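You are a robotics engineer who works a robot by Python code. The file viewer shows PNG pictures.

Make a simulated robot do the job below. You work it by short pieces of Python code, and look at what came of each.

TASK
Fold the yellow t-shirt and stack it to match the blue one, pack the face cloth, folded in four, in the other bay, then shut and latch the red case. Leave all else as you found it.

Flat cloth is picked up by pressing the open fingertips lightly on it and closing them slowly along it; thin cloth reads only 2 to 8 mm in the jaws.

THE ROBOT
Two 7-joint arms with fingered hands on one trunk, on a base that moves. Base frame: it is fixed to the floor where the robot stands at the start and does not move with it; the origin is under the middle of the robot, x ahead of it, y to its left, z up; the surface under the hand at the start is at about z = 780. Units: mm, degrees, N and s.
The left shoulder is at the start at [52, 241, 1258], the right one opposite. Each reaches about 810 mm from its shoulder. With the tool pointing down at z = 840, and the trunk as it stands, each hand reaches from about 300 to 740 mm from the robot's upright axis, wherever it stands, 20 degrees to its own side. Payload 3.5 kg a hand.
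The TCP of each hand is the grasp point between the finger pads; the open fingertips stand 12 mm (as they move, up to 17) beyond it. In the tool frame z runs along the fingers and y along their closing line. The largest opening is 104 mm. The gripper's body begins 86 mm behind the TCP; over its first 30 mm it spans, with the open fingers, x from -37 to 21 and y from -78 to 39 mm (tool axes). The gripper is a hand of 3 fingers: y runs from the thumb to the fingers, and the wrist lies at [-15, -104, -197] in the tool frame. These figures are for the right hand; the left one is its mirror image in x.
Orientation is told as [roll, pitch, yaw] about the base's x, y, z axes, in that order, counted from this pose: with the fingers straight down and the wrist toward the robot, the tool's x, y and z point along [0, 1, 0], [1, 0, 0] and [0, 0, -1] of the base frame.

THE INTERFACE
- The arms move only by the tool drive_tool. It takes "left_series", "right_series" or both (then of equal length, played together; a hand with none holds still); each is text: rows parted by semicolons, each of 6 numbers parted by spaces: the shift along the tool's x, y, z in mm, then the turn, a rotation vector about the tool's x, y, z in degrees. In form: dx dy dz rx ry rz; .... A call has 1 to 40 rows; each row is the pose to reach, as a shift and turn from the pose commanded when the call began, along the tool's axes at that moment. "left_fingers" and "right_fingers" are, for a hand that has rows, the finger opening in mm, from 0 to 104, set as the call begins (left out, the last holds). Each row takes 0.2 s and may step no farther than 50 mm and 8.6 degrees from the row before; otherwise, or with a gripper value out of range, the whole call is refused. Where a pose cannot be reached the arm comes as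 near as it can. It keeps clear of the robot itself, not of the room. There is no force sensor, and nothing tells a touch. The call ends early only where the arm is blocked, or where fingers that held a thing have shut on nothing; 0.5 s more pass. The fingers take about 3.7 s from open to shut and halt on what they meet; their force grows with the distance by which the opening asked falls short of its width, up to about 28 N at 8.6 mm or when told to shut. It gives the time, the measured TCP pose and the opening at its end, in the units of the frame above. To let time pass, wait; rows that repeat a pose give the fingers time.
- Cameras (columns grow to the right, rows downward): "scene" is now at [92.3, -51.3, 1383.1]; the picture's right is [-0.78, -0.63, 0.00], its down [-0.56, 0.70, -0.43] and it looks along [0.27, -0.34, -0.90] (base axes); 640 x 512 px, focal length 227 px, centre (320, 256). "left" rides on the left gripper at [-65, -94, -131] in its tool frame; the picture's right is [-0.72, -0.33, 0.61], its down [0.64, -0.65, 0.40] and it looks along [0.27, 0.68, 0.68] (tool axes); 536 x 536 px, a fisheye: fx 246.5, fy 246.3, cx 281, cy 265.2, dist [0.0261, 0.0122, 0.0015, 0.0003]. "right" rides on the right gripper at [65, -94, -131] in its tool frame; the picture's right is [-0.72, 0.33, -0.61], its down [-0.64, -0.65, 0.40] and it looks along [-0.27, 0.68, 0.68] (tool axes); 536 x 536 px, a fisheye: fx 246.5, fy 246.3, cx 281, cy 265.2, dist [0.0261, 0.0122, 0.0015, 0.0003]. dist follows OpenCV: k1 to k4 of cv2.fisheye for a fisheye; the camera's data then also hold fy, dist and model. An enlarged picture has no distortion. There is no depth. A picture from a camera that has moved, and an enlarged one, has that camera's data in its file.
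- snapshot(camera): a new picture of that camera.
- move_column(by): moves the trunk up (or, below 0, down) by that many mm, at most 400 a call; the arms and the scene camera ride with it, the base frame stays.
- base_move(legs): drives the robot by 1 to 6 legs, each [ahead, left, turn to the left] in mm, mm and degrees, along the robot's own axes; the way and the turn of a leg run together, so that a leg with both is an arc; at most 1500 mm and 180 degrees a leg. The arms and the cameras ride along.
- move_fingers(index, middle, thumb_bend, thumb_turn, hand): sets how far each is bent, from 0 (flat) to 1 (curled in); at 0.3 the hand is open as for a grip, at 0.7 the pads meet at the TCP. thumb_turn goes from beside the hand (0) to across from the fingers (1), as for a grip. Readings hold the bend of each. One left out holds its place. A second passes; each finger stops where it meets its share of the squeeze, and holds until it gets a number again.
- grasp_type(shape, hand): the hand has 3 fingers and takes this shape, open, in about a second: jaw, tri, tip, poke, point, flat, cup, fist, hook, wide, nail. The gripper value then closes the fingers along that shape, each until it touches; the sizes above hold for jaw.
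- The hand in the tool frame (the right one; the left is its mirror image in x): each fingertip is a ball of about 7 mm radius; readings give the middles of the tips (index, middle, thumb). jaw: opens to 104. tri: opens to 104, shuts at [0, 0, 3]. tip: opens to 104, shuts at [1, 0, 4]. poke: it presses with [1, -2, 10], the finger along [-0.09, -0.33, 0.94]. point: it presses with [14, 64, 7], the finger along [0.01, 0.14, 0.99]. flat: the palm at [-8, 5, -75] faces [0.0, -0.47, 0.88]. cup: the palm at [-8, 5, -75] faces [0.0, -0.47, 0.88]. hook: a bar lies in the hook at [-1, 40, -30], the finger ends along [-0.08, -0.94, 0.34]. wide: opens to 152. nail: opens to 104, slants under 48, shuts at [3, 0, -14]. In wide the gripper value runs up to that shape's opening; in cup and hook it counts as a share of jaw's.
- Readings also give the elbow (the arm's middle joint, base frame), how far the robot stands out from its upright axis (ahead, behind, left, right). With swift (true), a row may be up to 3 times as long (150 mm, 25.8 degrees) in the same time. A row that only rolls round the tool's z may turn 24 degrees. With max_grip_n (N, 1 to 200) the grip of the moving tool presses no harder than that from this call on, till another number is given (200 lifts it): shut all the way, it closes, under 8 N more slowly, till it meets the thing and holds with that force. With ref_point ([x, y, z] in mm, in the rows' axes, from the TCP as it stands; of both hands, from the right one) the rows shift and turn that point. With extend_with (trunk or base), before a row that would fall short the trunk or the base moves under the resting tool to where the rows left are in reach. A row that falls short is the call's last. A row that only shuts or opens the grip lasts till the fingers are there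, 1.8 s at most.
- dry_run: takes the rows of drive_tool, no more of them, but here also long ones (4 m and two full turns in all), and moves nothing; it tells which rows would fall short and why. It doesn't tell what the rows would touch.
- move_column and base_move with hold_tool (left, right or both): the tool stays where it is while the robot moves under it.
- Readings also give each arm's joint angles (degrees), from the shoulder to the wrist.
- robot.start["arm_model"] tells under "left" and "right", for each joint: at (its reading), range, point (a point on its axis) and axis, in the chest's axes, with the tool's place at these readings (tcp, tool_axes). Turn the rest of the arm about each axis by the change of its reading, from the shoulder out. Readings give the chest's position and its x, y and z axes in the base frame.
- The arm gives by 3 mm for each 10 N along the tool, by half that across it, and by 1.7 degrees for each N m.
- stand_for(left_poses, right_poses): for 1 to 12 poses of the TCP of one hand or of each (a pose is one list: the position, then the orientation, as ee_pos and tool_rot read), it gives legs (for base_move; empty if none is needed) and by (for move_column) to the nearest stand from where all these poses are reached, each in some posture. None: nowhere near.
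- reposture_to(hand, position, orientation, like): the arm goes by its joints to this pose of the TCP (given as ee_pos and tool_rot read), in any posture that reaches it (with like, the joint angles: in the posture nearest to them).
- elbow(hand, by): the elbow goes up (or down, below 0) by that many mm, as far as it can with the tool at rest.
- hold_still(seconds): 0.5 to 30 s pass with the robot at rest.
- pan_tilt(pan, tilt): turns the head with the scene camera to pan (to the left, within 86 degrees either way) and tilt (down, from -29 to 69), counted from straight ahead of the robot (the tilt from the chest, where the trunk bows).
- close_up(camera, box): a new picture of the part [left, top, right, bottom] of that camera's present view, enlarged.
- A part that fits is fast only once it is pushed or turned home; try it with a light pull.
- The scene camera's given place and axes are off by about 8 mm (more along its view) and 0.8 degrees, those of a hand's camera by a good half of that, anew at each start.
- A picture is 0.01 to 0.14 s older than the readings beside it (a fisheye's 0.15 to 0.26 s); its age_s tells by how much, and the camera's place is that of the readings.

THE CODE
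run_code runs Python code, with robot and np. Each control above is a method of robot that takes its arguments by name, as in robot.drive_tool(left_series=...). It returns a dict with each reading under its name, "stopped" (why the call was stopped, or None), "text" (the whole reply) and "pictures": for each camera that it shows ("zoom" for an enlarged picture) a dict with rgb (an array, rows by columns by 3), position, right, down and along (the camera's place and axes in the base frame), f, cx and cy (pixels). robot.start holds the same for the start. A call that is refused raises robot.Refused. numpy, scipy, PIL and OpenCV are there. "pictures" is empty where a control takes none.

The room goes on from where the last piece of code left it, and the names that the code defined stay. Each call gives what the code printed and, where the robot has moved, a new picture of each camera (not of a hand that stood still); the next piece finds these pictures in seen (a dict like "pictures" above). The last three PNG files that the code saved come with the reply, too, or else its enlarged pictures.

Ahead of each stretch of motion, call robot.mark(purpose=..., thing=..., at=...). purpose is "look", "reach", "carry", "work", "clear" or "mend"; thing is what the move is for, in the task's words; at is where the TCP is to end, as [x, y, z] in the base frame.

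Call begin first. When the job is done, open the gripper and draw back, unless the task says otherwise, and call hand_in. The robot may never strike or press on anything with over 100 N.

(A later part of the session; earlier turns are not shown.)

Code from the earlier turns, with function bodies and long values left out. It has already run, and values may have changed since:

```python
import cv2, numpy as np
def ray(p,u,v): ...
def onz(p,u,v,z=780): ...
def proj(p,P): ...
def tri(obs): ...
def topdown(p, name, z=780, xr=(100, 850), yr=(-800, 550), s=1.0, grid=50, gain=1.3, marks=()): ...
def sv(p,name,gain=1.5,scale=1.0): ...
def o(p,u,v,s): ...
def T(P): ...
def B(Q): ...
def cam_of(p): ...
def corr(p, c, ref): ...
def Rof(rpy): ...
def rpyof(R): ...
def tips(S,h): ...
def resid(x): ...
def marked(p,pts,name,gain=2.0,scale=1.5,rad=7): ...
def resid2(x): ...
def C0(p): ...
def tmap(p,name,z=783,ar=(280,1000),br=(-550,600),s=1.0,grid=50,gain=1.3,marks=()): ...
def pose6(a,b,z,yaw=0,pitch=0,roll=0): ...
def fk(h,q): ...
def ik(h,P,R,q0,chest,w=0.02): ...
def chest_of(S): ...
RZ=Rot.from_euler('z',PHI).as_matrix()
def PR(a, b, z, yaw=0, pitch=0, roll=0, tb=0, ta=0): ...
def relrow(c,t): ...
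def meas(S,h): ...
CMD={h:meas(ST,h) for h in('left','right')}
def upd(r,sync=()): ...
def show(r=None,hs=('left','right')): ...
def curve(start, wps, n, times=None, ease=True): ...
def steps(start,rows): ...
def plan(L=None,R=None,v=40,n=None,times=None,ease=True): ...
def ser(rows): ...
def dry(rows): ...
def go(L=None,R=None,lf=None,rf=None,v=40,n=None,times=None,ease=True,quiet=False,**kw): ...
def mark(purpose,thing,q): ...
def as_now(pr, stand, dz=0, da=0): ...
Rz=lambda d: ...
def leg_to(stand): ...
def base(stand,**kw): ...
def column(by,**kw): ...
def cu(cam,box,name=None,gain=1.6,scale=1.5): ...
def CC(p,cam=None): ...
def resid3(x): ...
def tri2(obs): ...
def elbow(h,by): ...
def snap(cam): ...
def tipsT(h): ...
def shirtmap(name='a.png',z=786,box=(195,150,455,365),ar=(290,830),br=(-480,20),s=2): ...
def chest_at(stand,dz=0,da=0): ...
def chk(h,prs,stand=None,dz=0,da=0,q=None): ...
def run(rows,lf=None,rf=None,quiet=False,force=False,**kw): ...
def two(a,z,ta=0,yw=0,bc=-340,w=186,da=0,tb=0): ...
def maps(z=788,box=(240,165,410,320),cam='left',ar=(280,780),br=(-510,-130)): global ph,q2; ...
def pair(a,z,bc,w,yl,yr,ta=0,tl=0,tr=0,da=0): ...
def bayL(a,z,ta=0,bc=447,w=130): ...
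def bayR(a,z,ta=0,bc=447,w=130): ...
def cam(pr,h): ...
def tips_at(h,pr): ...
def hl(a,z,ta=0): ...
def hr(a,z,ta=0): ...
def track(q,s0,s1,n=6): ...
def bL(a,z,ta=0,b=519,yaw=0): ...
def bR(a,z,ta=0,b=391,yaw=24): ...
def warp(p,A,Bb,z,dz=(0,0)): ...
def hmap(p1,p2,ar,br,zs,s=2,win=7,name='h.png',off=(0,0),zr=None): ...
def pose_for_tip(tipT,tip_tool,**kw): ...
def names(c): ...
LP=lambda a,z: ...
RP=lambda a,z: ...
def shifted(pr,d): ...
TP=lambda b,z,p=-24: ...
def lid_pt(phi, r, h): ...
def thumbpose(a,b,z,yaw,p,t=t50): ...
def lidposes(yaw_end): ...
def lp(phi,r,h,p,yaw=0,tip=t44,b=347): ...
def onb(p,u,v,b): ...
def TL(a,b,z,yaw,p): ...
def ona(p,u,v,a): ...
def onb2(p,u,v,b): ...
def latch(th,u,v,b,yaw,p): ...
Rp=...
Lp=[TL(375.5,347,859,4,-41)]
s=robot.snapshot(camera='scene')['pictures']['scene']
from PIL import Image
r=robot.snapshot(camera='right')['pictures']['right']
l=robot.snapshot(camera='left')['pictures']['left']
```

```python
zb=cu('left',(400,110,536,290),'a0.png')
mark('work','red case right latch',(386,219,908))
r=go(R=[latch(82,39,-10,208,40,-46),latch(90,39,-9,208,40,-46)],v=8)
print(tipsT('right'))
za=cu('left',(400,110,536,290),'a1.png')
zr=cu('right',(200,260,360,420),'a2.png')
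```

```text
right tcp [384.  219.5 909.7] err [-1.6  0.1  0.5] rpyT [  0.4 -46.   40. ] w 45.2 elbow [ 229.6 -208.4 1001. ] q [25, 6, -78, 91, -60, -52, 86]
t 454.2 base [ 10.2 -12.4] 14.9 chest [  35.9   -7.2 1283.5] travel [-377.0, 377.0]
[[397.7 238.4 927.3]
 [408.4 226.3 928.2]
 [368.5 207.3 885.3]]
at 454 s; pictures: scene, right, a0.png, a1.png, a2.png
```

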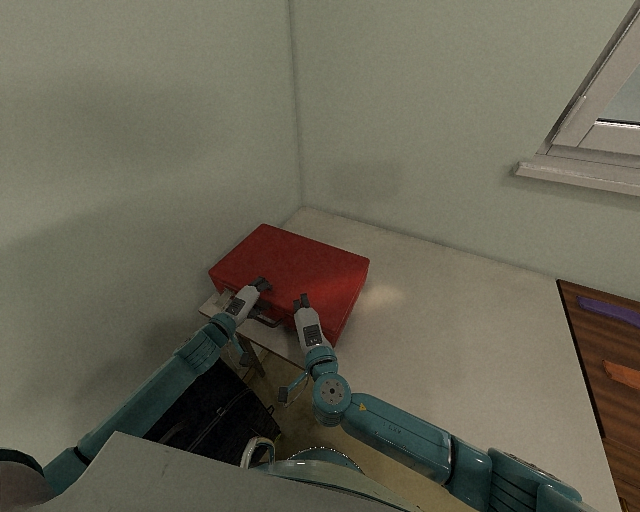

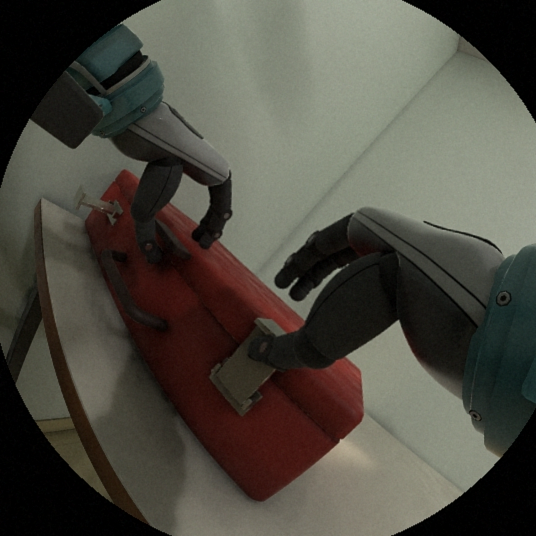

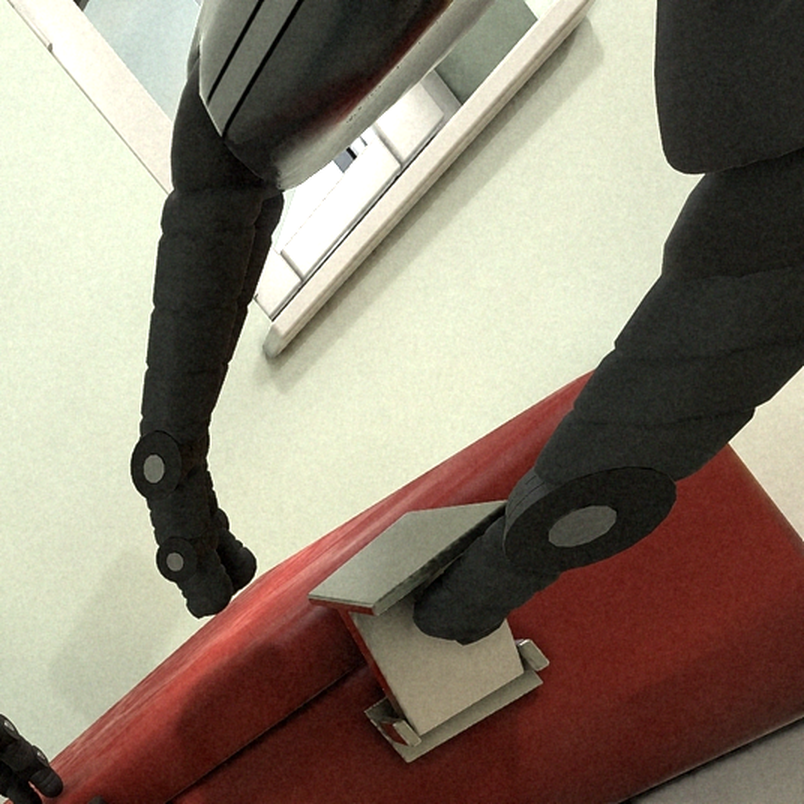

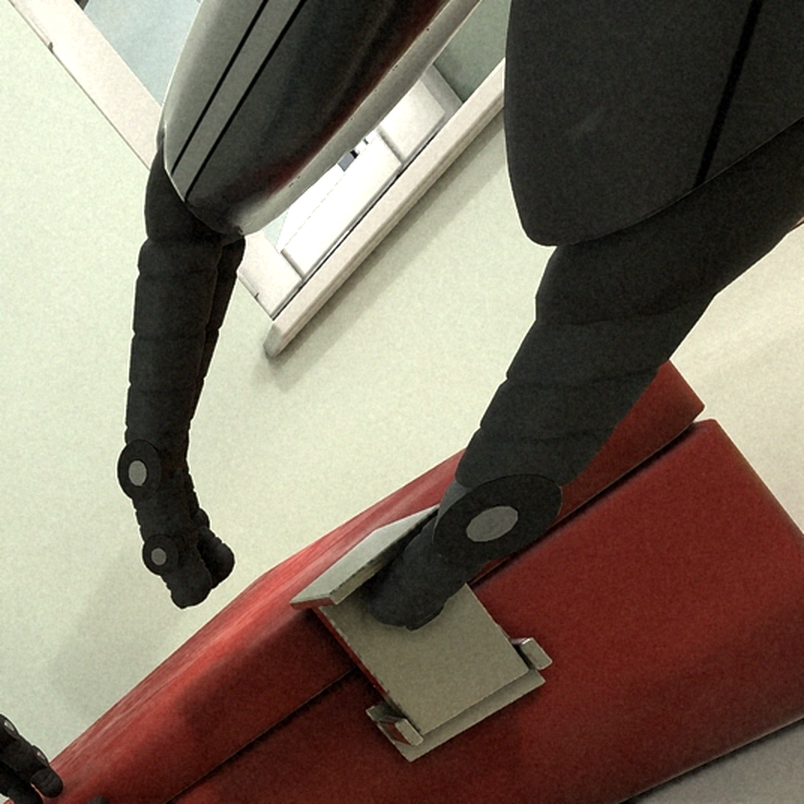

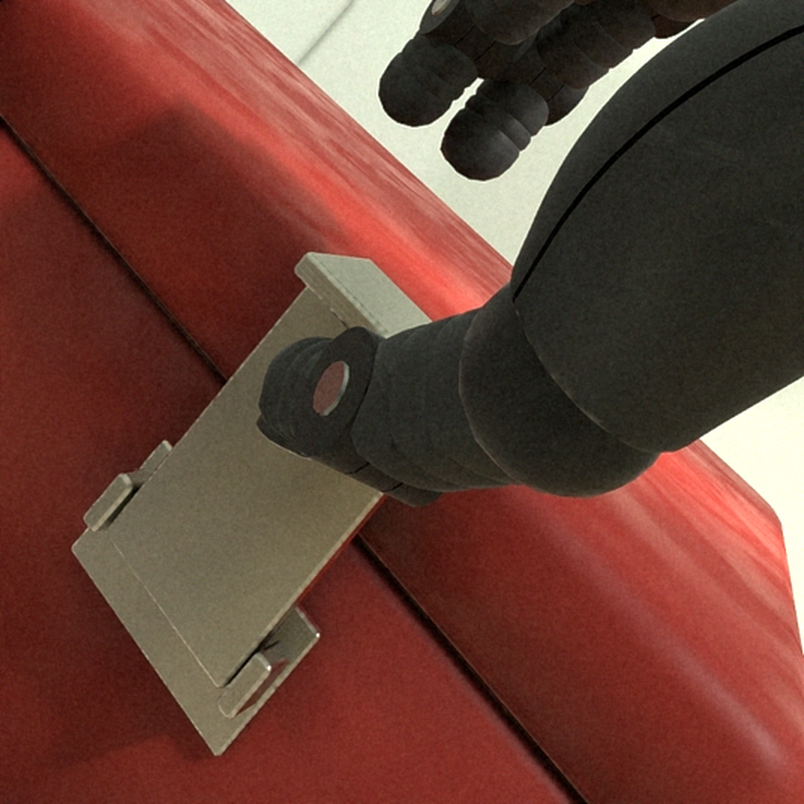

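```python
r=go(R=[latch(90,39,-4,208,40,-46)],n=3)
print(tipsT('right'))
za2=cu('left',(400,110,536,290),'a1.png')
zr2=cu('right',(200,260,360,420),'a2.png')
```

```text
right tcp [387.5 219.7 909.3] err [-3.2  0.3  0.1] rpyT [  0.7 -45.7  39.8] w 45.9 elbow [ 230.9 -209.  1002. ] q [26, 6, -78, 90, -59, -52, 86]
t 455.3 base [ 10.3 -12.4] 14.9 chest [  36.    -7.3 1283.4] travel [-377.0, 377.0]
[[401.3 238.6 926.8]
 [412.  226.5 927.6]
 [371.1 208.3 884.4]]
at 455 s; pictures: scene, right, a1.png, a2.png
```

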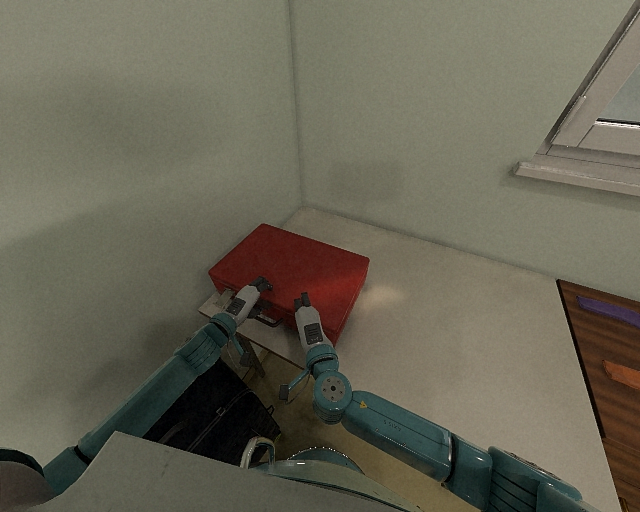

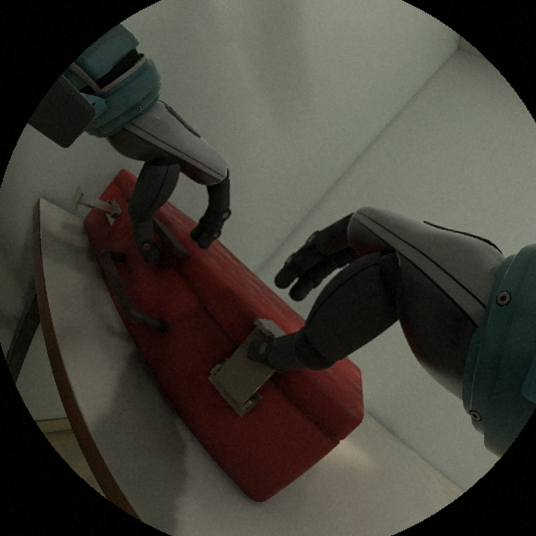

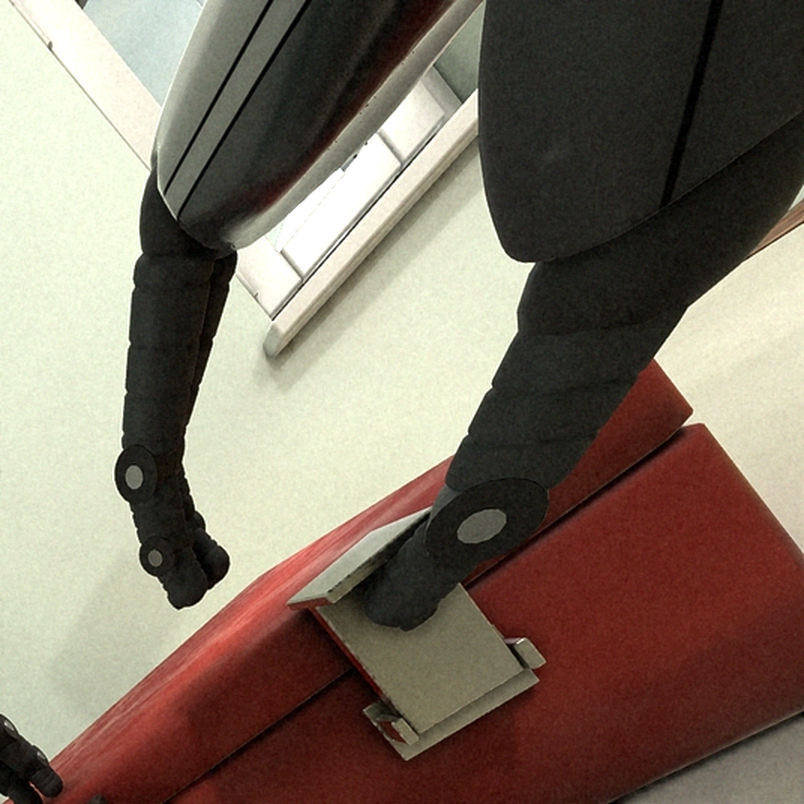

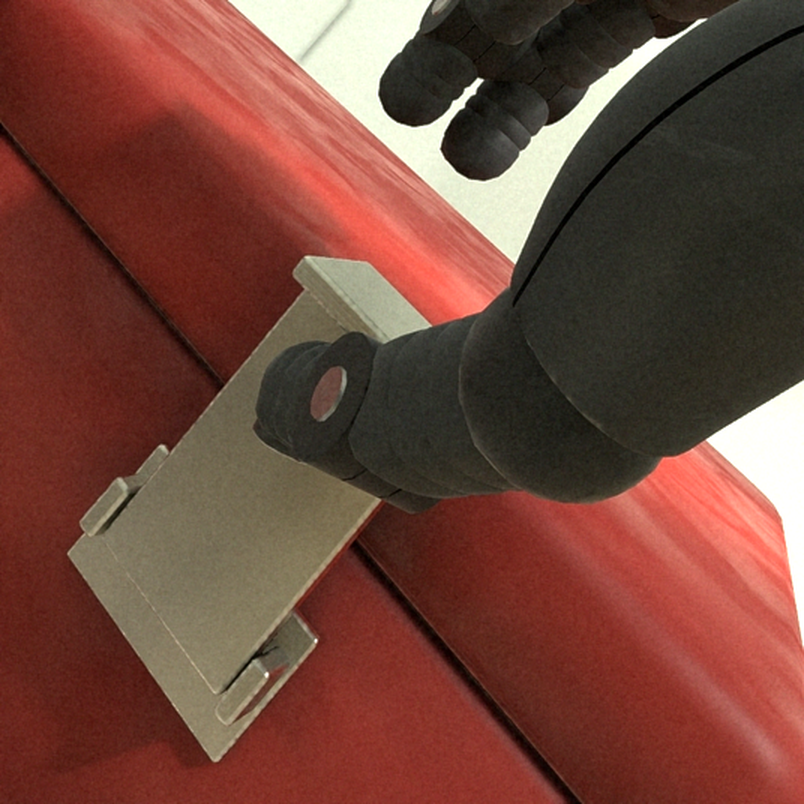

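```python
zl=cu('left',(425,165,505,270),'a1.png',gain=2.2,scale=2)
zr=cu('right',(205,310,295,420),'a2.png',gain=2.2,scale=2)
print(zl['rgb'].shape, zr['rgb'].shape)
```

```text
(536, 536, 3) (536, 536, 3)
at 455 s; pictures: a1.png, a2.png
```

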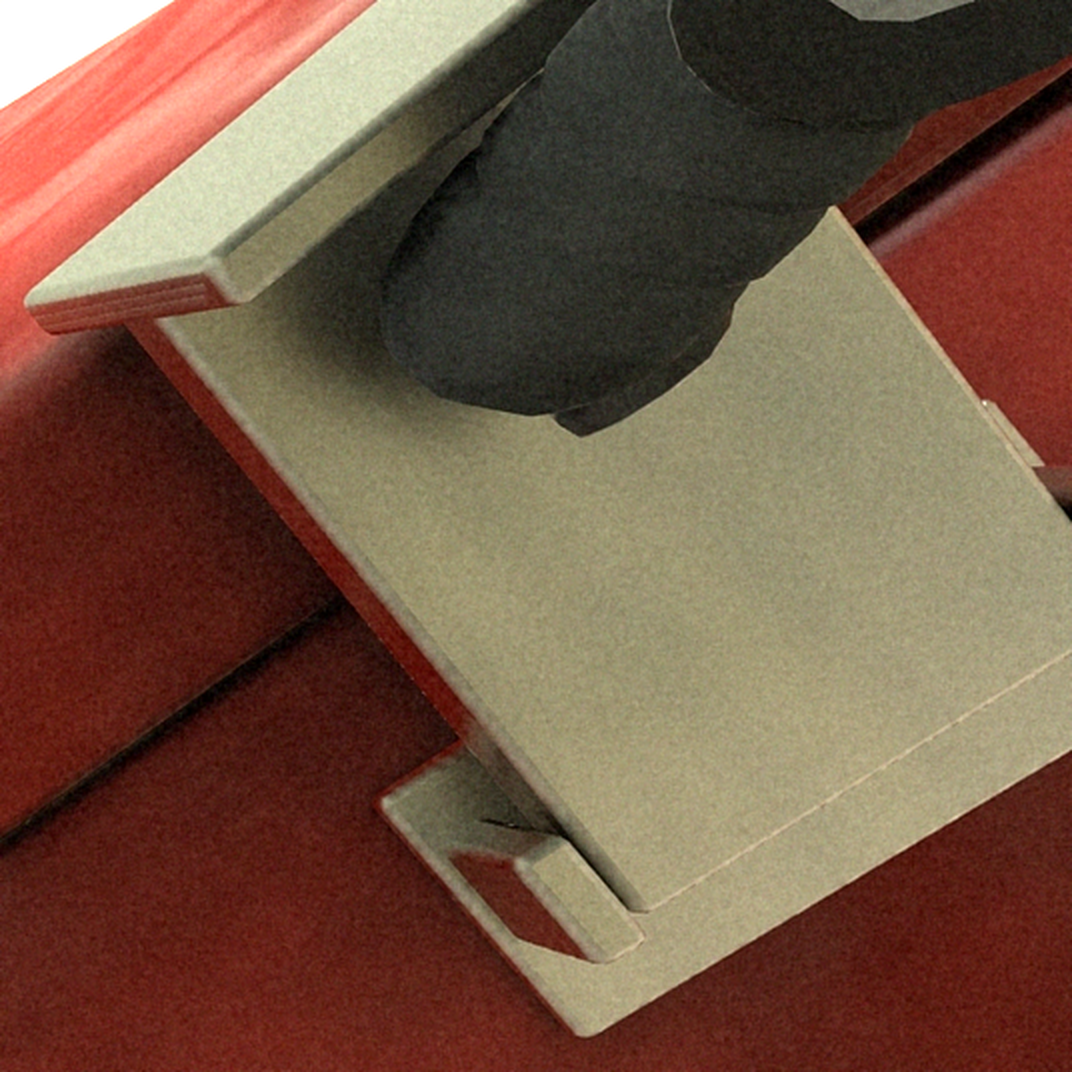

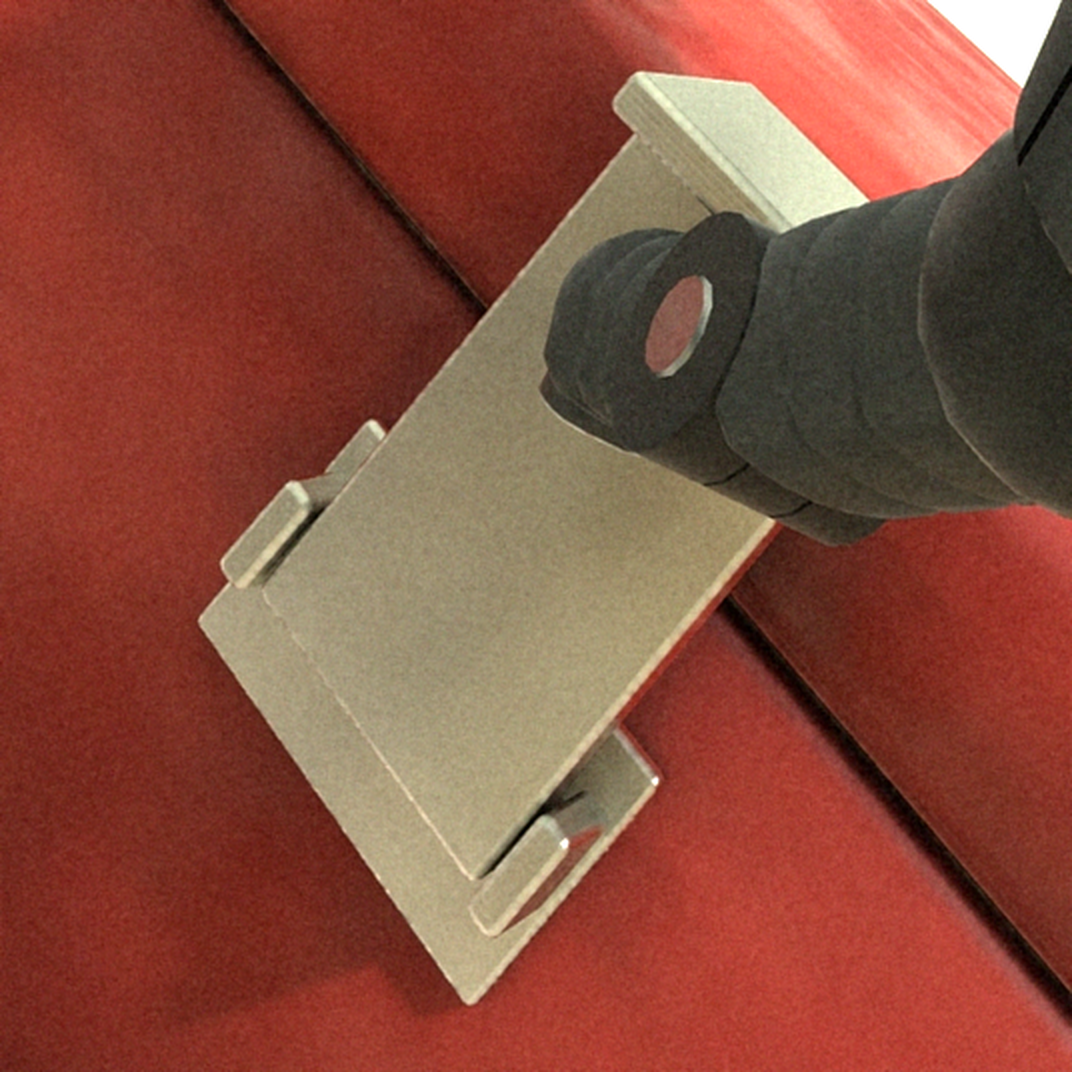

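```python
pts={'lever bl':((640,912),(265,590)),'plate bl':((588,1035),(200,622)),'plate tl':((385,800),(372,422)),'T top front':((213,262),(637,75)),'T top back':((27,302),(752,85)),'T bot front':((245,302),(615,102)),'ear top':((560,838),(295,485)),'ear bot':((640,945),(240,585))}
for k,(a,b) in pts.items(): print(k,tri2([o(zl,*a,2),o(zr,*b,2)]))
bl=tri2([o(zl,640,912,2),o(zr,265,590,2)])[0]
print('edge L',onb2(zl,640/2,912/2,bl[1]),onb2(zl,470/2,715/2,bl[1]),onb2(zl,158/2,320/2,bl[1]))
print('edge R',onb2(zr,265/2,590/2,bl[1]),onb2(zr,487/2,312/2,bl[1]),onb2(zr,635/2,137/2,bl[1]))
```

```text
lever bl (array([383.5, 221.2, 842.9]), array([0., 0.]))
plate bl (array([389.9, 226.1, 832.8]), array([0., 0.]))
plate tl (array([390.1, 226.2, 856.3]), array([0.2, 0.2]))
T top front (array([370.7, 221.5, 899.6]), array([0.5, 0.5]))
T top back (array([395.1, 221.6, 901. ]), array([0.3, 0.3]))
T bot front (array([370.9, 221.5, 896.6]), array([0.3, 0.3]))
ear top (array([378.9, 223.6, 852.9]), array([0.1, 0.1]))
ear bot (array([382.4, 222.8, 841.8]), array([0.2, 0.2]))
edge L [385.4 221.2 841.2] [385.4 221.2 860.3] [382.1 221.2 896.9]
edge R [386.3 221.2 838.9] [382.7 221.2 871. ] [382.  221.2 890.7]
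at 455 s; pictures: none, as the robot has not moved
```

```python
import cv2
from scipy import ndimage as ndi
def edgefit(p,P,Q,s=2,w=5,mode='grad',ch=1):
    im=ndi.gaussian_filter(p['rgb'][...,ch].astype(float),0.7)
    P=np.array(P)/s;Q=np.array(Q)/s; d=(Q-P)/np.linalg.norm(Q-P); n=np.array([-d[1],d[0]])
    ts=np.linspace(0.1,0.9,40); off=np.linspace(-w,w,81); out=[]
    for t in ts:
        c=P+t*(Q-P); xy=c[None]+off[:,None]*n
        pr=np.mean([ndi.map_coordinates(im,[xy[:,1]+k*d[1],xy[:,0]+k*d[0]],order=1) for k in(-2,-1,0,1,2)],0)
        g=np.abs(np.gradient(pr)) if mode=='grad' else pr
        out.append(c+off[g.argmax()]*n)
    out=np.array(out); m=out.mean(0); dd=np.linalg.svd(out-m)[2][0]
    res=(out-m)@np.array([-dd[1],dd[0]]); k=np.abs(res)<max(0.5,2*res.std()); out=out[k]; m=out.mean(0); dd=np.linalg.svd(out-m)[2][0]
    return m-dd*50,m+dd*50,((out-m)@np.array([-dd[1],dd[0]])).std()
def tilt(p,P,Q,**k):
    A,Bq,sd=edgefit(p,P,Q,**k)
    r1=RZ.T@ray(p,*A); r2=RZ.T@ray(p,*Bq); n=np.cross(r1,r2); n/=np.linalg.norm(n)
    return n,sd
E={'L lever left':(zl,(158,335),(470,730)),'L plate left':(zl,(383,805),(583,1037)),'L lever right':(zl,(838,208),(985,400)),
   'R lever left':(zr,(390,435),(633,137)),'R plate left':(zr,(200,620),(372,420)),'R lever right':(zr,(620,715),(775,522)),'R plate right':(zr,(475,1003),(660,780))}
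N={}
for k,(p,P,Q) in E.items():
    n,sd=tilt(p,P,Q); N[k]=n
    print(k,'lean toward robot %.1f'%np.degrees(np.arctan(n[2]/n[0])),'sd %.2f'%sd,n.round(3))
for a,b in[('L lever left','R lever right'),('L plate left','R plate right')]:
    d=np.cross(N[a],N[b]); d/=np.linalg.norm(d)*np.sign(d[2]); print(a,np.degrees(d[:2]).round(1))
```

```text
L lever left lean toward robot 3.7 sd 0.15 [0.4 0.9 0. ]
L plate left lean toward robot 0.1 sd 0.08 [0.3 1.  0. ]
L lever right lean toward robot 3.6 sd 0.09 [0.5 0.9 0. ]
R lever left lean toward robot 4.4 sd 0.12 [ 0.3 -0.9  0. ]
R plate left lean toward robot 6.5 sd 3.33 [ 0.4 -0.9  0. ]
R lever right lean toward robot 6.2 sd 0.09 [ 0.2 -1.   0. ]
R plate right lean toward robot 3.5 sd 0.13 [ 0.1 -1.   0. ]
L lever left [-4.5  0.3]
L plate left [-1.1  0.3]
at 455 s; pictures: none, as the robot has not moved
```

```python
Lp=[TL(374,345,868,2,-41),TL(374,318,869,-9,-41),TL(374,291,867,-20,-41),TL(374,290,853,-20,-41)]
chk('left',Lp)
print(T(CMD['right'][0]+CMD['right'][1]@np.array([65,-94,-131])))
```

```text
left err 0.0 q [-12, 31, -12, 108, -21, -9, 48] elbow [ -89.5  364.6 1023.4] wrist [185.1 353.5 970. ] cam [239.2 275.3 926.7]
   left err 0.0 q [-8, 39, -20, 107, -18, -3, 50] elbow [ -77.5  402.  1042.7] wrist [190.2 362.4 971. ] cam [228.4 275.3 927.7]
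   left err 0.0 q [-1, 46, -29, 104, -17, 4, 53] elbow [ -55.7  430.4 1059.9] wrist [202.  369.6 969. ] cam [222.9 276.8 925.7]
   left err 0.0 q [-1, 44, -29, 102, -18, 6, 52] elbow [ -55.   421.9 1052.3] wrist [202.  368.6 955. ] cam [222.9 275.8 911.7]
[226.6 166.7 932.5]
at 455 s; pictures: none, as the robot has not moved
```

```python
mark('work','red case lid, steadied beside the right latch',T(Lp[-1][0]))
Rb=latch(90,39,-10,208,40,-46)
r=go(L=Lp,R=[Rb,Rb,Rb,Rb],v=20)
print(tipsT('left')); print(tipsT('right'))
```

```text
left tcp [393.7 285.4 882.2] err [1.1 2.1 7.7] rpyT [  0.8 -42.3 -20.7] w 47.2 elbow [ -55.3  422.7 1053. ] q [-2, 44, -28, 102, -16, 7, 49]
right tcp [384.1 219.6 909.9] err [-0.5  0.2  0.7] rpyT [  0.2 -46.1  40. ] w 42.9 elbow [ 228.7 -208.6 1001. ] q [25, 6, -78, 91, -60, -52, 86]
t 457.1 base [ 10.2 -12.3] 14.9 chest [  35.6   -7.1 1283.7] travel [-377.0, 377.0]
[[416.2 271.4 900.4]
 [421.7 286.1 900.9]
 [375.1 292.5 860.4]]
[[397.9 238.5 927.5]
 [408.5 226.4 928.4]
 [370.6 208.7 888.3]]
at 457 s; pictures: scene, right, left
```

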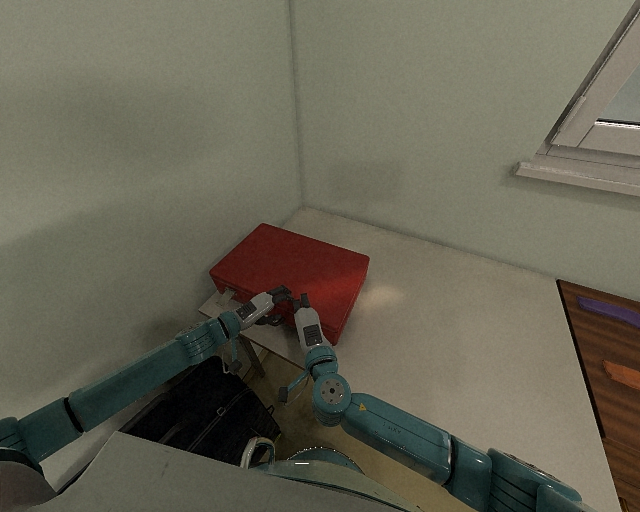

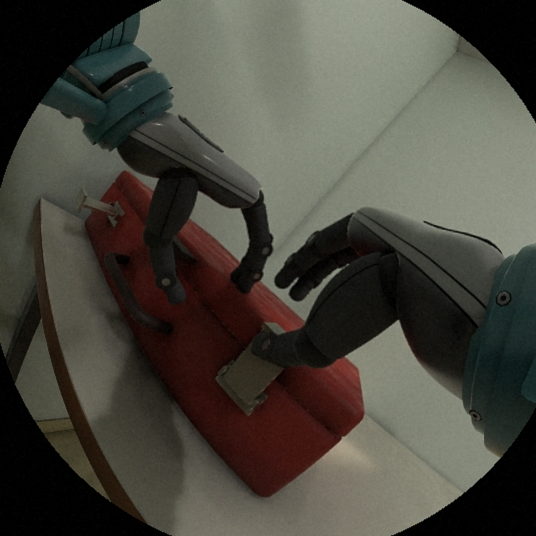

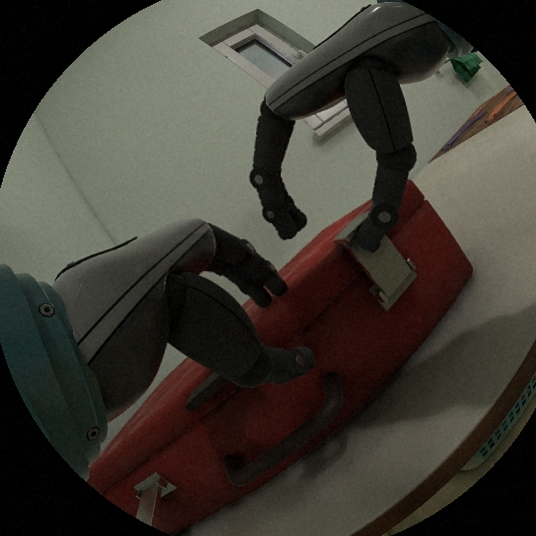

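```python
zl=cu('left',(325,200,435,320),'a1.png',gain=2.2,scale=2)
zr=cu('right',(205,310,295,420),'a2.png',gain=2.2,scale=2)
```

```text
at 457 s; pictures: a1.png, a2.png
```

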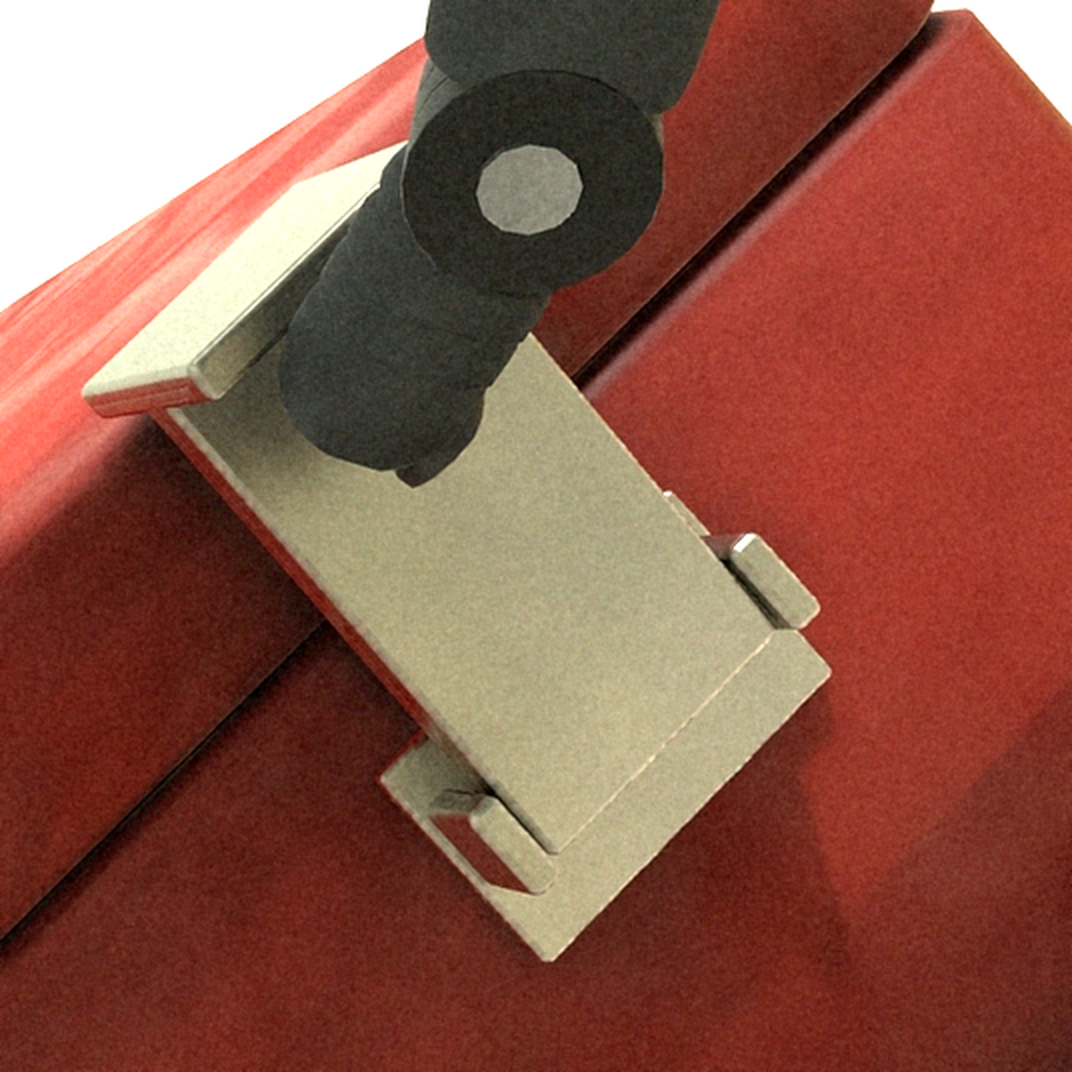

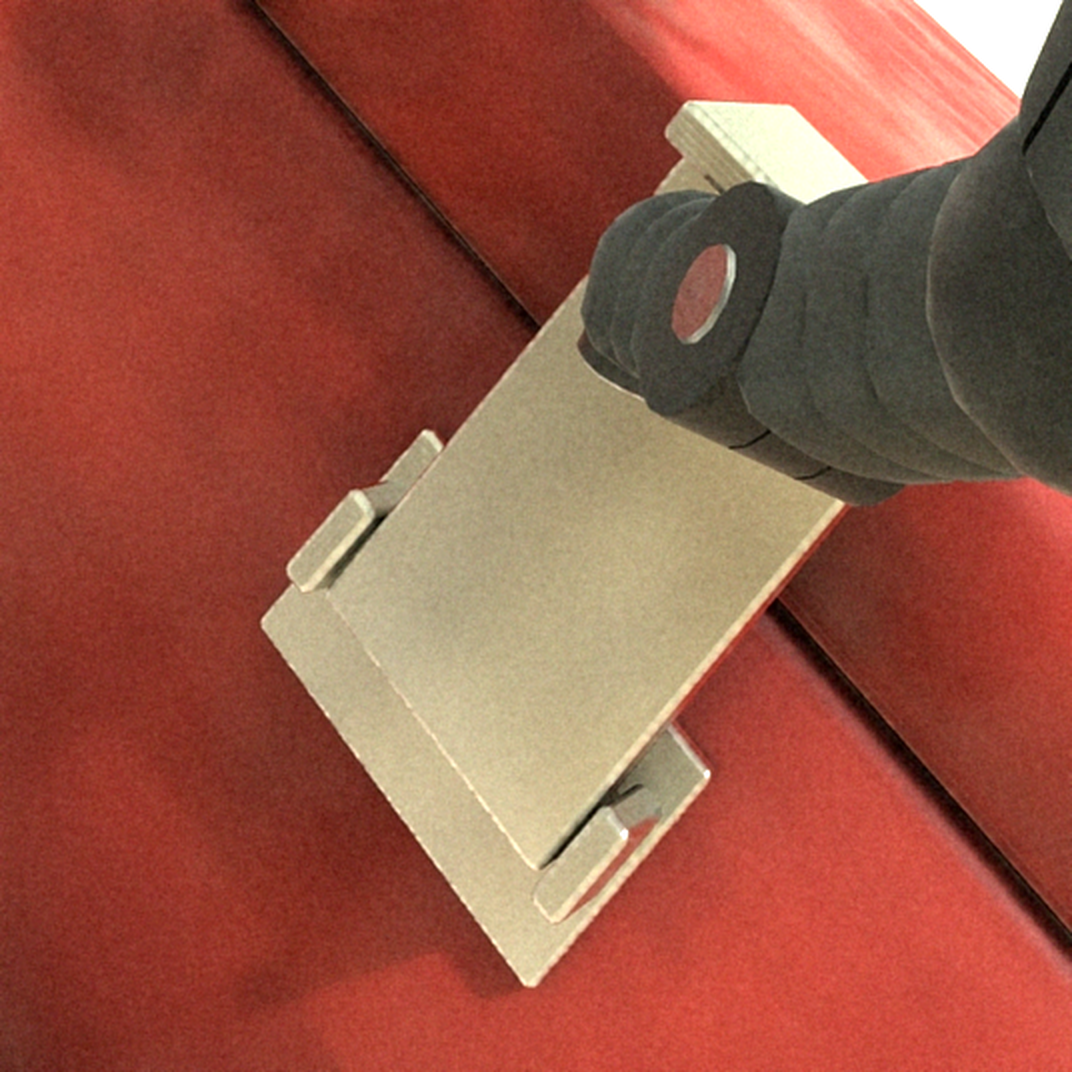

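```python
pts={'lever bl':((555,853),(327,595)),'lever br':((773,630),(540,868)),'plate bl':((549,962),(262,622)),'plate br':((830,672),(530,987)),'plate tl':((383,777),(428,431)),'T top front':((192,366),(688,103)),'T top back':((85,392),(788,105))}
for k,(a,b) in pts.items(): print(k,tri2([o(zl,*a,2),o(zr,*b,2)]))
E={'L lever left':(zl,(152,418),(425,733)),'L plate left':(zl,(380,780),(545,962)),'L lever right':(zl,(532,337),(667,490)),
   'R lever left':(zr,(445,445),(587,277)),'R lever right':(zr,(672,715),(843,507)),'R plate right':(zr,(533,987),(711,775))}
N={}
for k,(p,P,Q) in E.items():
    n,sd=tilt(p,P,Q,w=3); N[k]=n
    print(k,'lean toward robot %.1f'%np.degrees(np.arctan(n[2]/n[0])),'sd %.2f'%sd,n.round(3))
for a,b in[('L lever left','R lever right'),('L plate left','R plate right')]:
    d=np.cross(N[a],N[b]); d/=np.linalg.norm(d)*np.sign(d[2]); print(a,np.degrees(d[:2]).round(1))
```

```text
lever bl (array([387.8, 219.1, 843.2]), array([0.6, 0.6]))
lever br (array([388.1, 190. , 843.7]), array([0.8, 0.8]))
plate bl (array([394.4, 224.2, 833.2]), array([0.8, 0.8]))
plate br (array([394.5, 185.3, 833.8]), array([0.7, 0.7]))
plate tl (array([394.3, 224.2, 856.6]), array([0.6, 0.6]))
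T top front (array([374.1, 219.1, 899.4]), array([0.2, 0.2]))
T top back (array([397.9, 219.7, 901.1]), array([0.4, 0.4]))
L lever left lean toward robot 4.6 sd 0.15 [0.3 0.9 0. ]
L plate left lean toward robot -0.0 sd 0.11 [ 0.3  1.  -0. ]
L lever right lean toward robot 4.5 sd 0.08 [0.5 0.9 0. ]
R lever left lean toward robot 5.2 sd 0.09 [ 0.3 -0.9  0. ]
R lever right lean toward robot 7.1 sd 0.08 [ 0.1 -1.   0. ]
R plate right lean toward robot 4.8 sd 0.11 [ 0.1 -1.   0. ]
L lever left [-5.4  0.3]
L plate left [-1.3  0.4]
at 457 s; pictures: none, as the robot has not moved
```

```python
mark('work','red case right latch',(401,216,909))
r=go(R=[TL(387.5,205,885,40,-46)],n=5)
print(tipsT('left')); print(tipsT('right'))
zl=cu('left',(325,200,435,320),'a1.png',gain=2.2,scale=2)
zr=cu('right',(205,310,295,420),'a2.png',gain=2.2,scale=2)
```

```text
right tcp [396.7 216.9 909.1] err [-4.4  0.5  0.9] rpyT [  0.8 -45.7  39.8] w 46.1 elbow [ 235.6 -210.8 1004. ] q [26, 7, -77, 90, -58, -50, 86]
t 458.6 base [ 10.3 -12.4] 14.9 chest [  34.9   -7.5 1283.5] travel [-377.0, 377.0]
[[415.6 271.2 900.4]
 [423.6 285.9 901.4]
 [376.1 292.  861.5]]
[[410.6 235.8 926.6]
 [421.3 223.7 927.4]
 [379.  206.5 884.1]]
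at 459 s; pictures: scene, right, a1.png, a2.png
```

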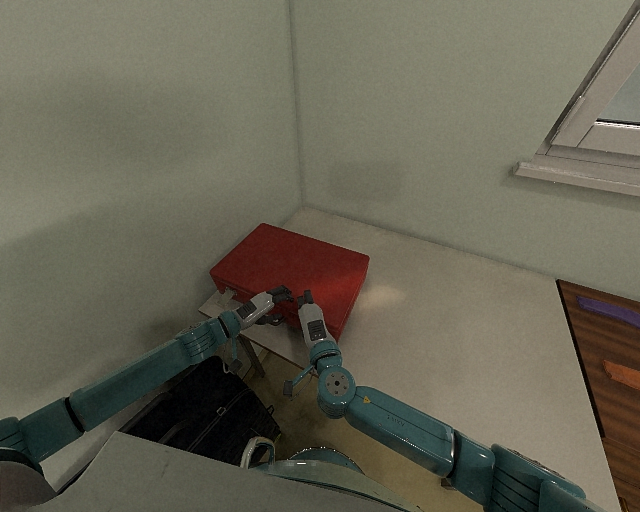

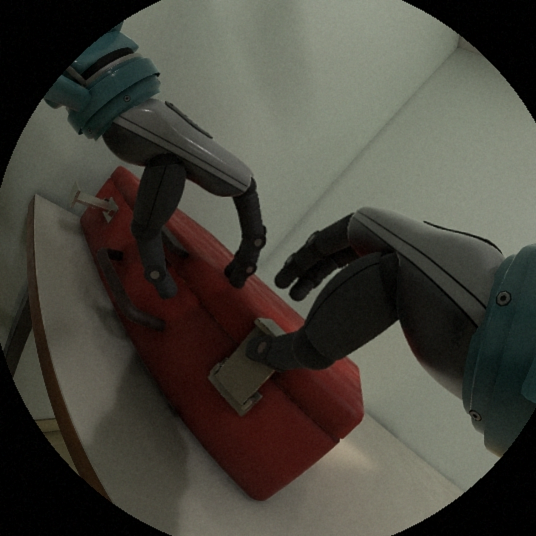

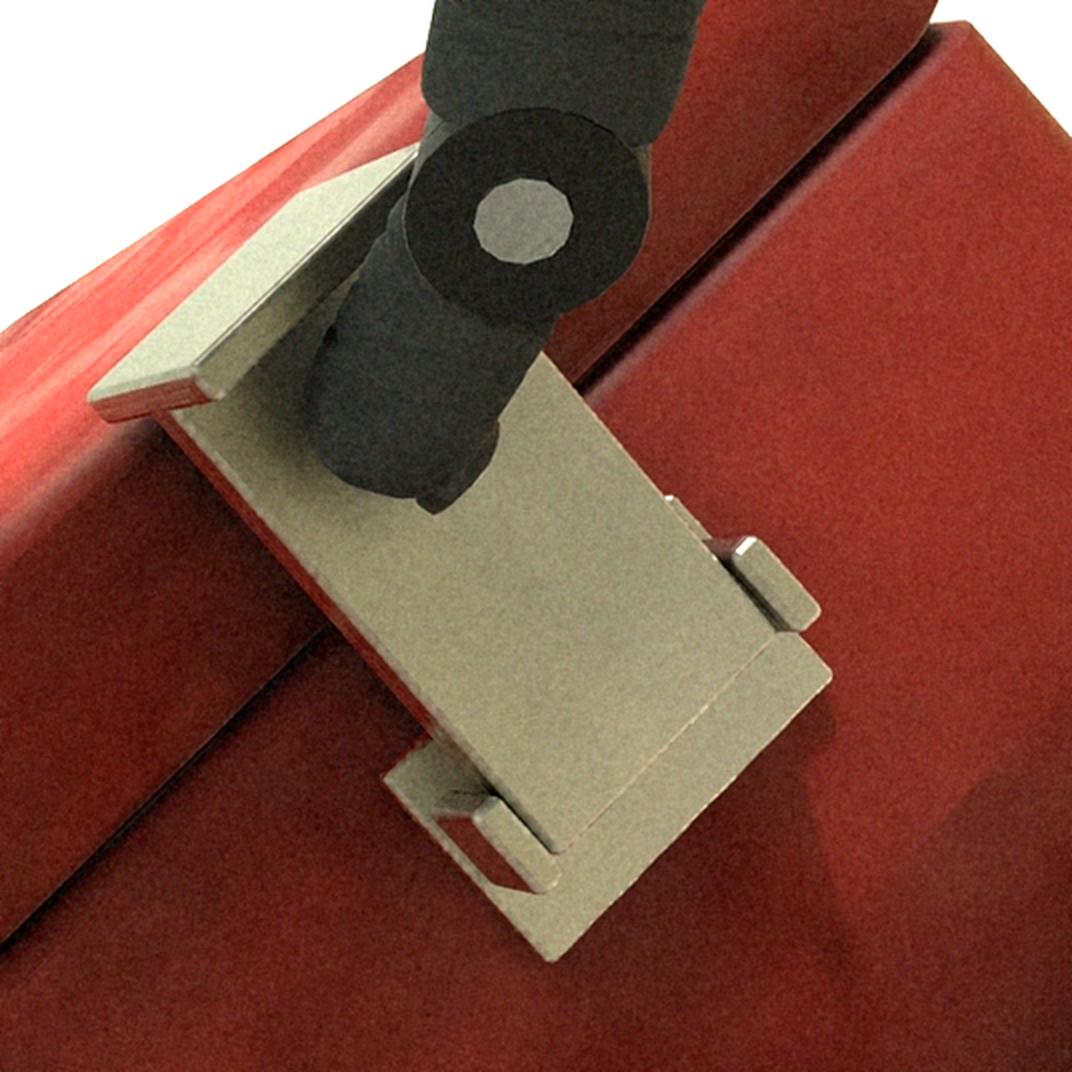

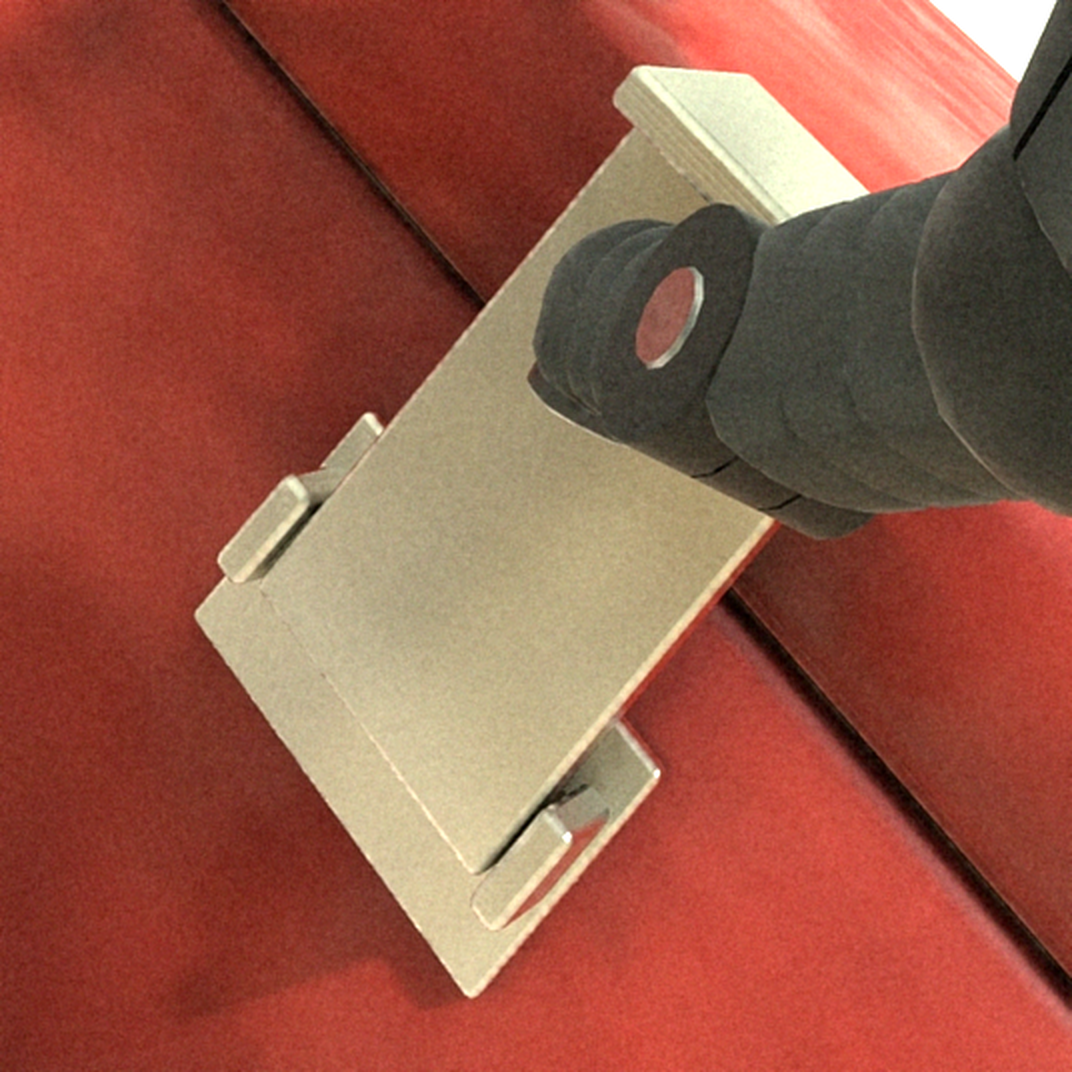

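```python
pts={'lever bl':((558,853),(260,585)),'lever br':((776,632),(478,872)),'plate bl':((552,962),(197,613)),'plate br':((832,675),(470,996)),'plate tl':((385,776),(369,412)),'T top front':((194,368),(637,67)),'T top back':((89,398),(750,75))}
for k,(a,b) in pts.items(): print(k,tri2([o(zl,*a,2),o(zr,*b,2)]))
E={'L lever left':(zl,(155,420),(428,735)),'L plate left':(zl,(382,779),(548,962)),'L lever right':(zl,(542,352),(668,495)),
   'R lever left':(zr,(385,430),(632,128)),'R lever right':(zr,(620,712),(774,522)),'R plate right':(zr,(473,996),(661,773))}
def leans(E):
    N={}
    for k,(p,P,Q) in E.items():
        n,sd=tilt(p,P,Q,w=3); N[k]=n
        print(k,'lean toward robot %.1f'%np.degrees(np.arctan(n[2]/n[0])),'sd %.2f'%sd)
    return N
N=leans(E)
show()
```

```text
lever bl (array([389.8, 218.1, 843.7]), array([0.3, 0.3]))
lever br (array([389.9, 189.1, 844.2]), array([0.5, 0.5]))
plate bl (array([396.5, 223.3, 833.6]), array([0.5, 0.5]))
plate br (array([396.4, 184.4, 834.3]), array([0.5, 0.5]))
plate tl (array([396.3, 223.3, 857.2]), array([0.2, 0.2]))
T top front (array([376.9, 218. , 899.9]), array([0., 0.]))
T top back (array([401.3, 218.6, 901.3]), array([0.2, 0.2]))
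L lever left lean toward robot 4.0 sd 0.17
L plate left lean toward robot -0.1 sd 0.10
L lever right lean toward robot 3.9 sd 0.09
R lever left lean toward robot 4.3 sd 0.11
R lever right lean toward robot 5.4 sd 0.08
R plate right lean toward robot 3.3 sd 0.12
left tcp [394.5 284.9 883.4] err [2.  1.6 8.9] rpyT [  0.7 -42.6 -20.8] w 45.1 elbow [ -55.   421.7 1052. ] q [-2, 43, -28, 102, -16, 7, 49]
right tcp [396.7 216.9 909.1] err [-4.4  0.5  0.9] rpyT [  0.8 -45.7  39.8] w 46.1 elbow [ 235.6 -210.8 1004. ] q [26, 7, -77, 90, -58, -50, 86]
t 458.6 base [ 10.3 -12.4] 14.9 chest [  34.9   -7.5 1283.5] travel [-377.0, 377.0]
at 459 s; pictures: none, as the robot has not moved
```

```python
r=go(L=[TL(372,290,850,-20,-41),TL(369,290,850,-20,-41)],R=[TL(390,204,886,40,-46),TL(395,204,886,40,-46)],n=5)
print(tipsT('left')); print(tipsT('right'))
zl=cu('left',(325,200,435,320),'a1.png',gain=2.2,scale=2)
zr=cu('right',(205,310,295,420),'a2.png',gain=2.2,scale=2)
```

```text
left tcp [393.3 284.7 882. ] err [ 5.8  1.5 10.5] rpyT [  0.7 -42.8 -20.8] w 46.8 elbow [ -56.7  420.2 1051. ] q [-2, 43, -28, 102, -16, 8, 49]
right tcp [400.6 216.6 909.9] err [-8.   1.2  0.7] rpyT [  1.5 -45.3  39.3] w 45.6 elbow [ 241.2 -212.2 1006. ] q [27, 7, -77, 90, -57, -50, 86]
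t 460.1 base [ 10.3 -12.4] 14.9 chest [  35.3   -7.4 1283.2] travel [-377.0, 377.0]
OFF left time_s: 460.1
left_ee_pos: [458.0, 161.3, 882.0]
left_tool_rot: [0.7, -42.8, -37.3]
left_gripper_width: 46.8
left_shape: jaw
left_bend: [0.52, 0.5, 0.52, 1.0]
left_fingertips: [[-6.0, 31.0, 4.1], [10.9, 32.9, 4.6], [0.1, -29.4, 2.7]]
left_joint angles: [-2.2, 43.1, -27.7, 101.5, -16.0, 7.7, 49.0]
le
[[415.1 270.1 900. ]
 [422.6 285.3 901.1]
 [374.9 291.9 860. ]]
[[414.6 235.4 927.3]
 [425.3 223.4 927.9]
 [383.4 204.9 883.4]]
at 460 s; pictures: scene, right, a1.png, a2.png
```

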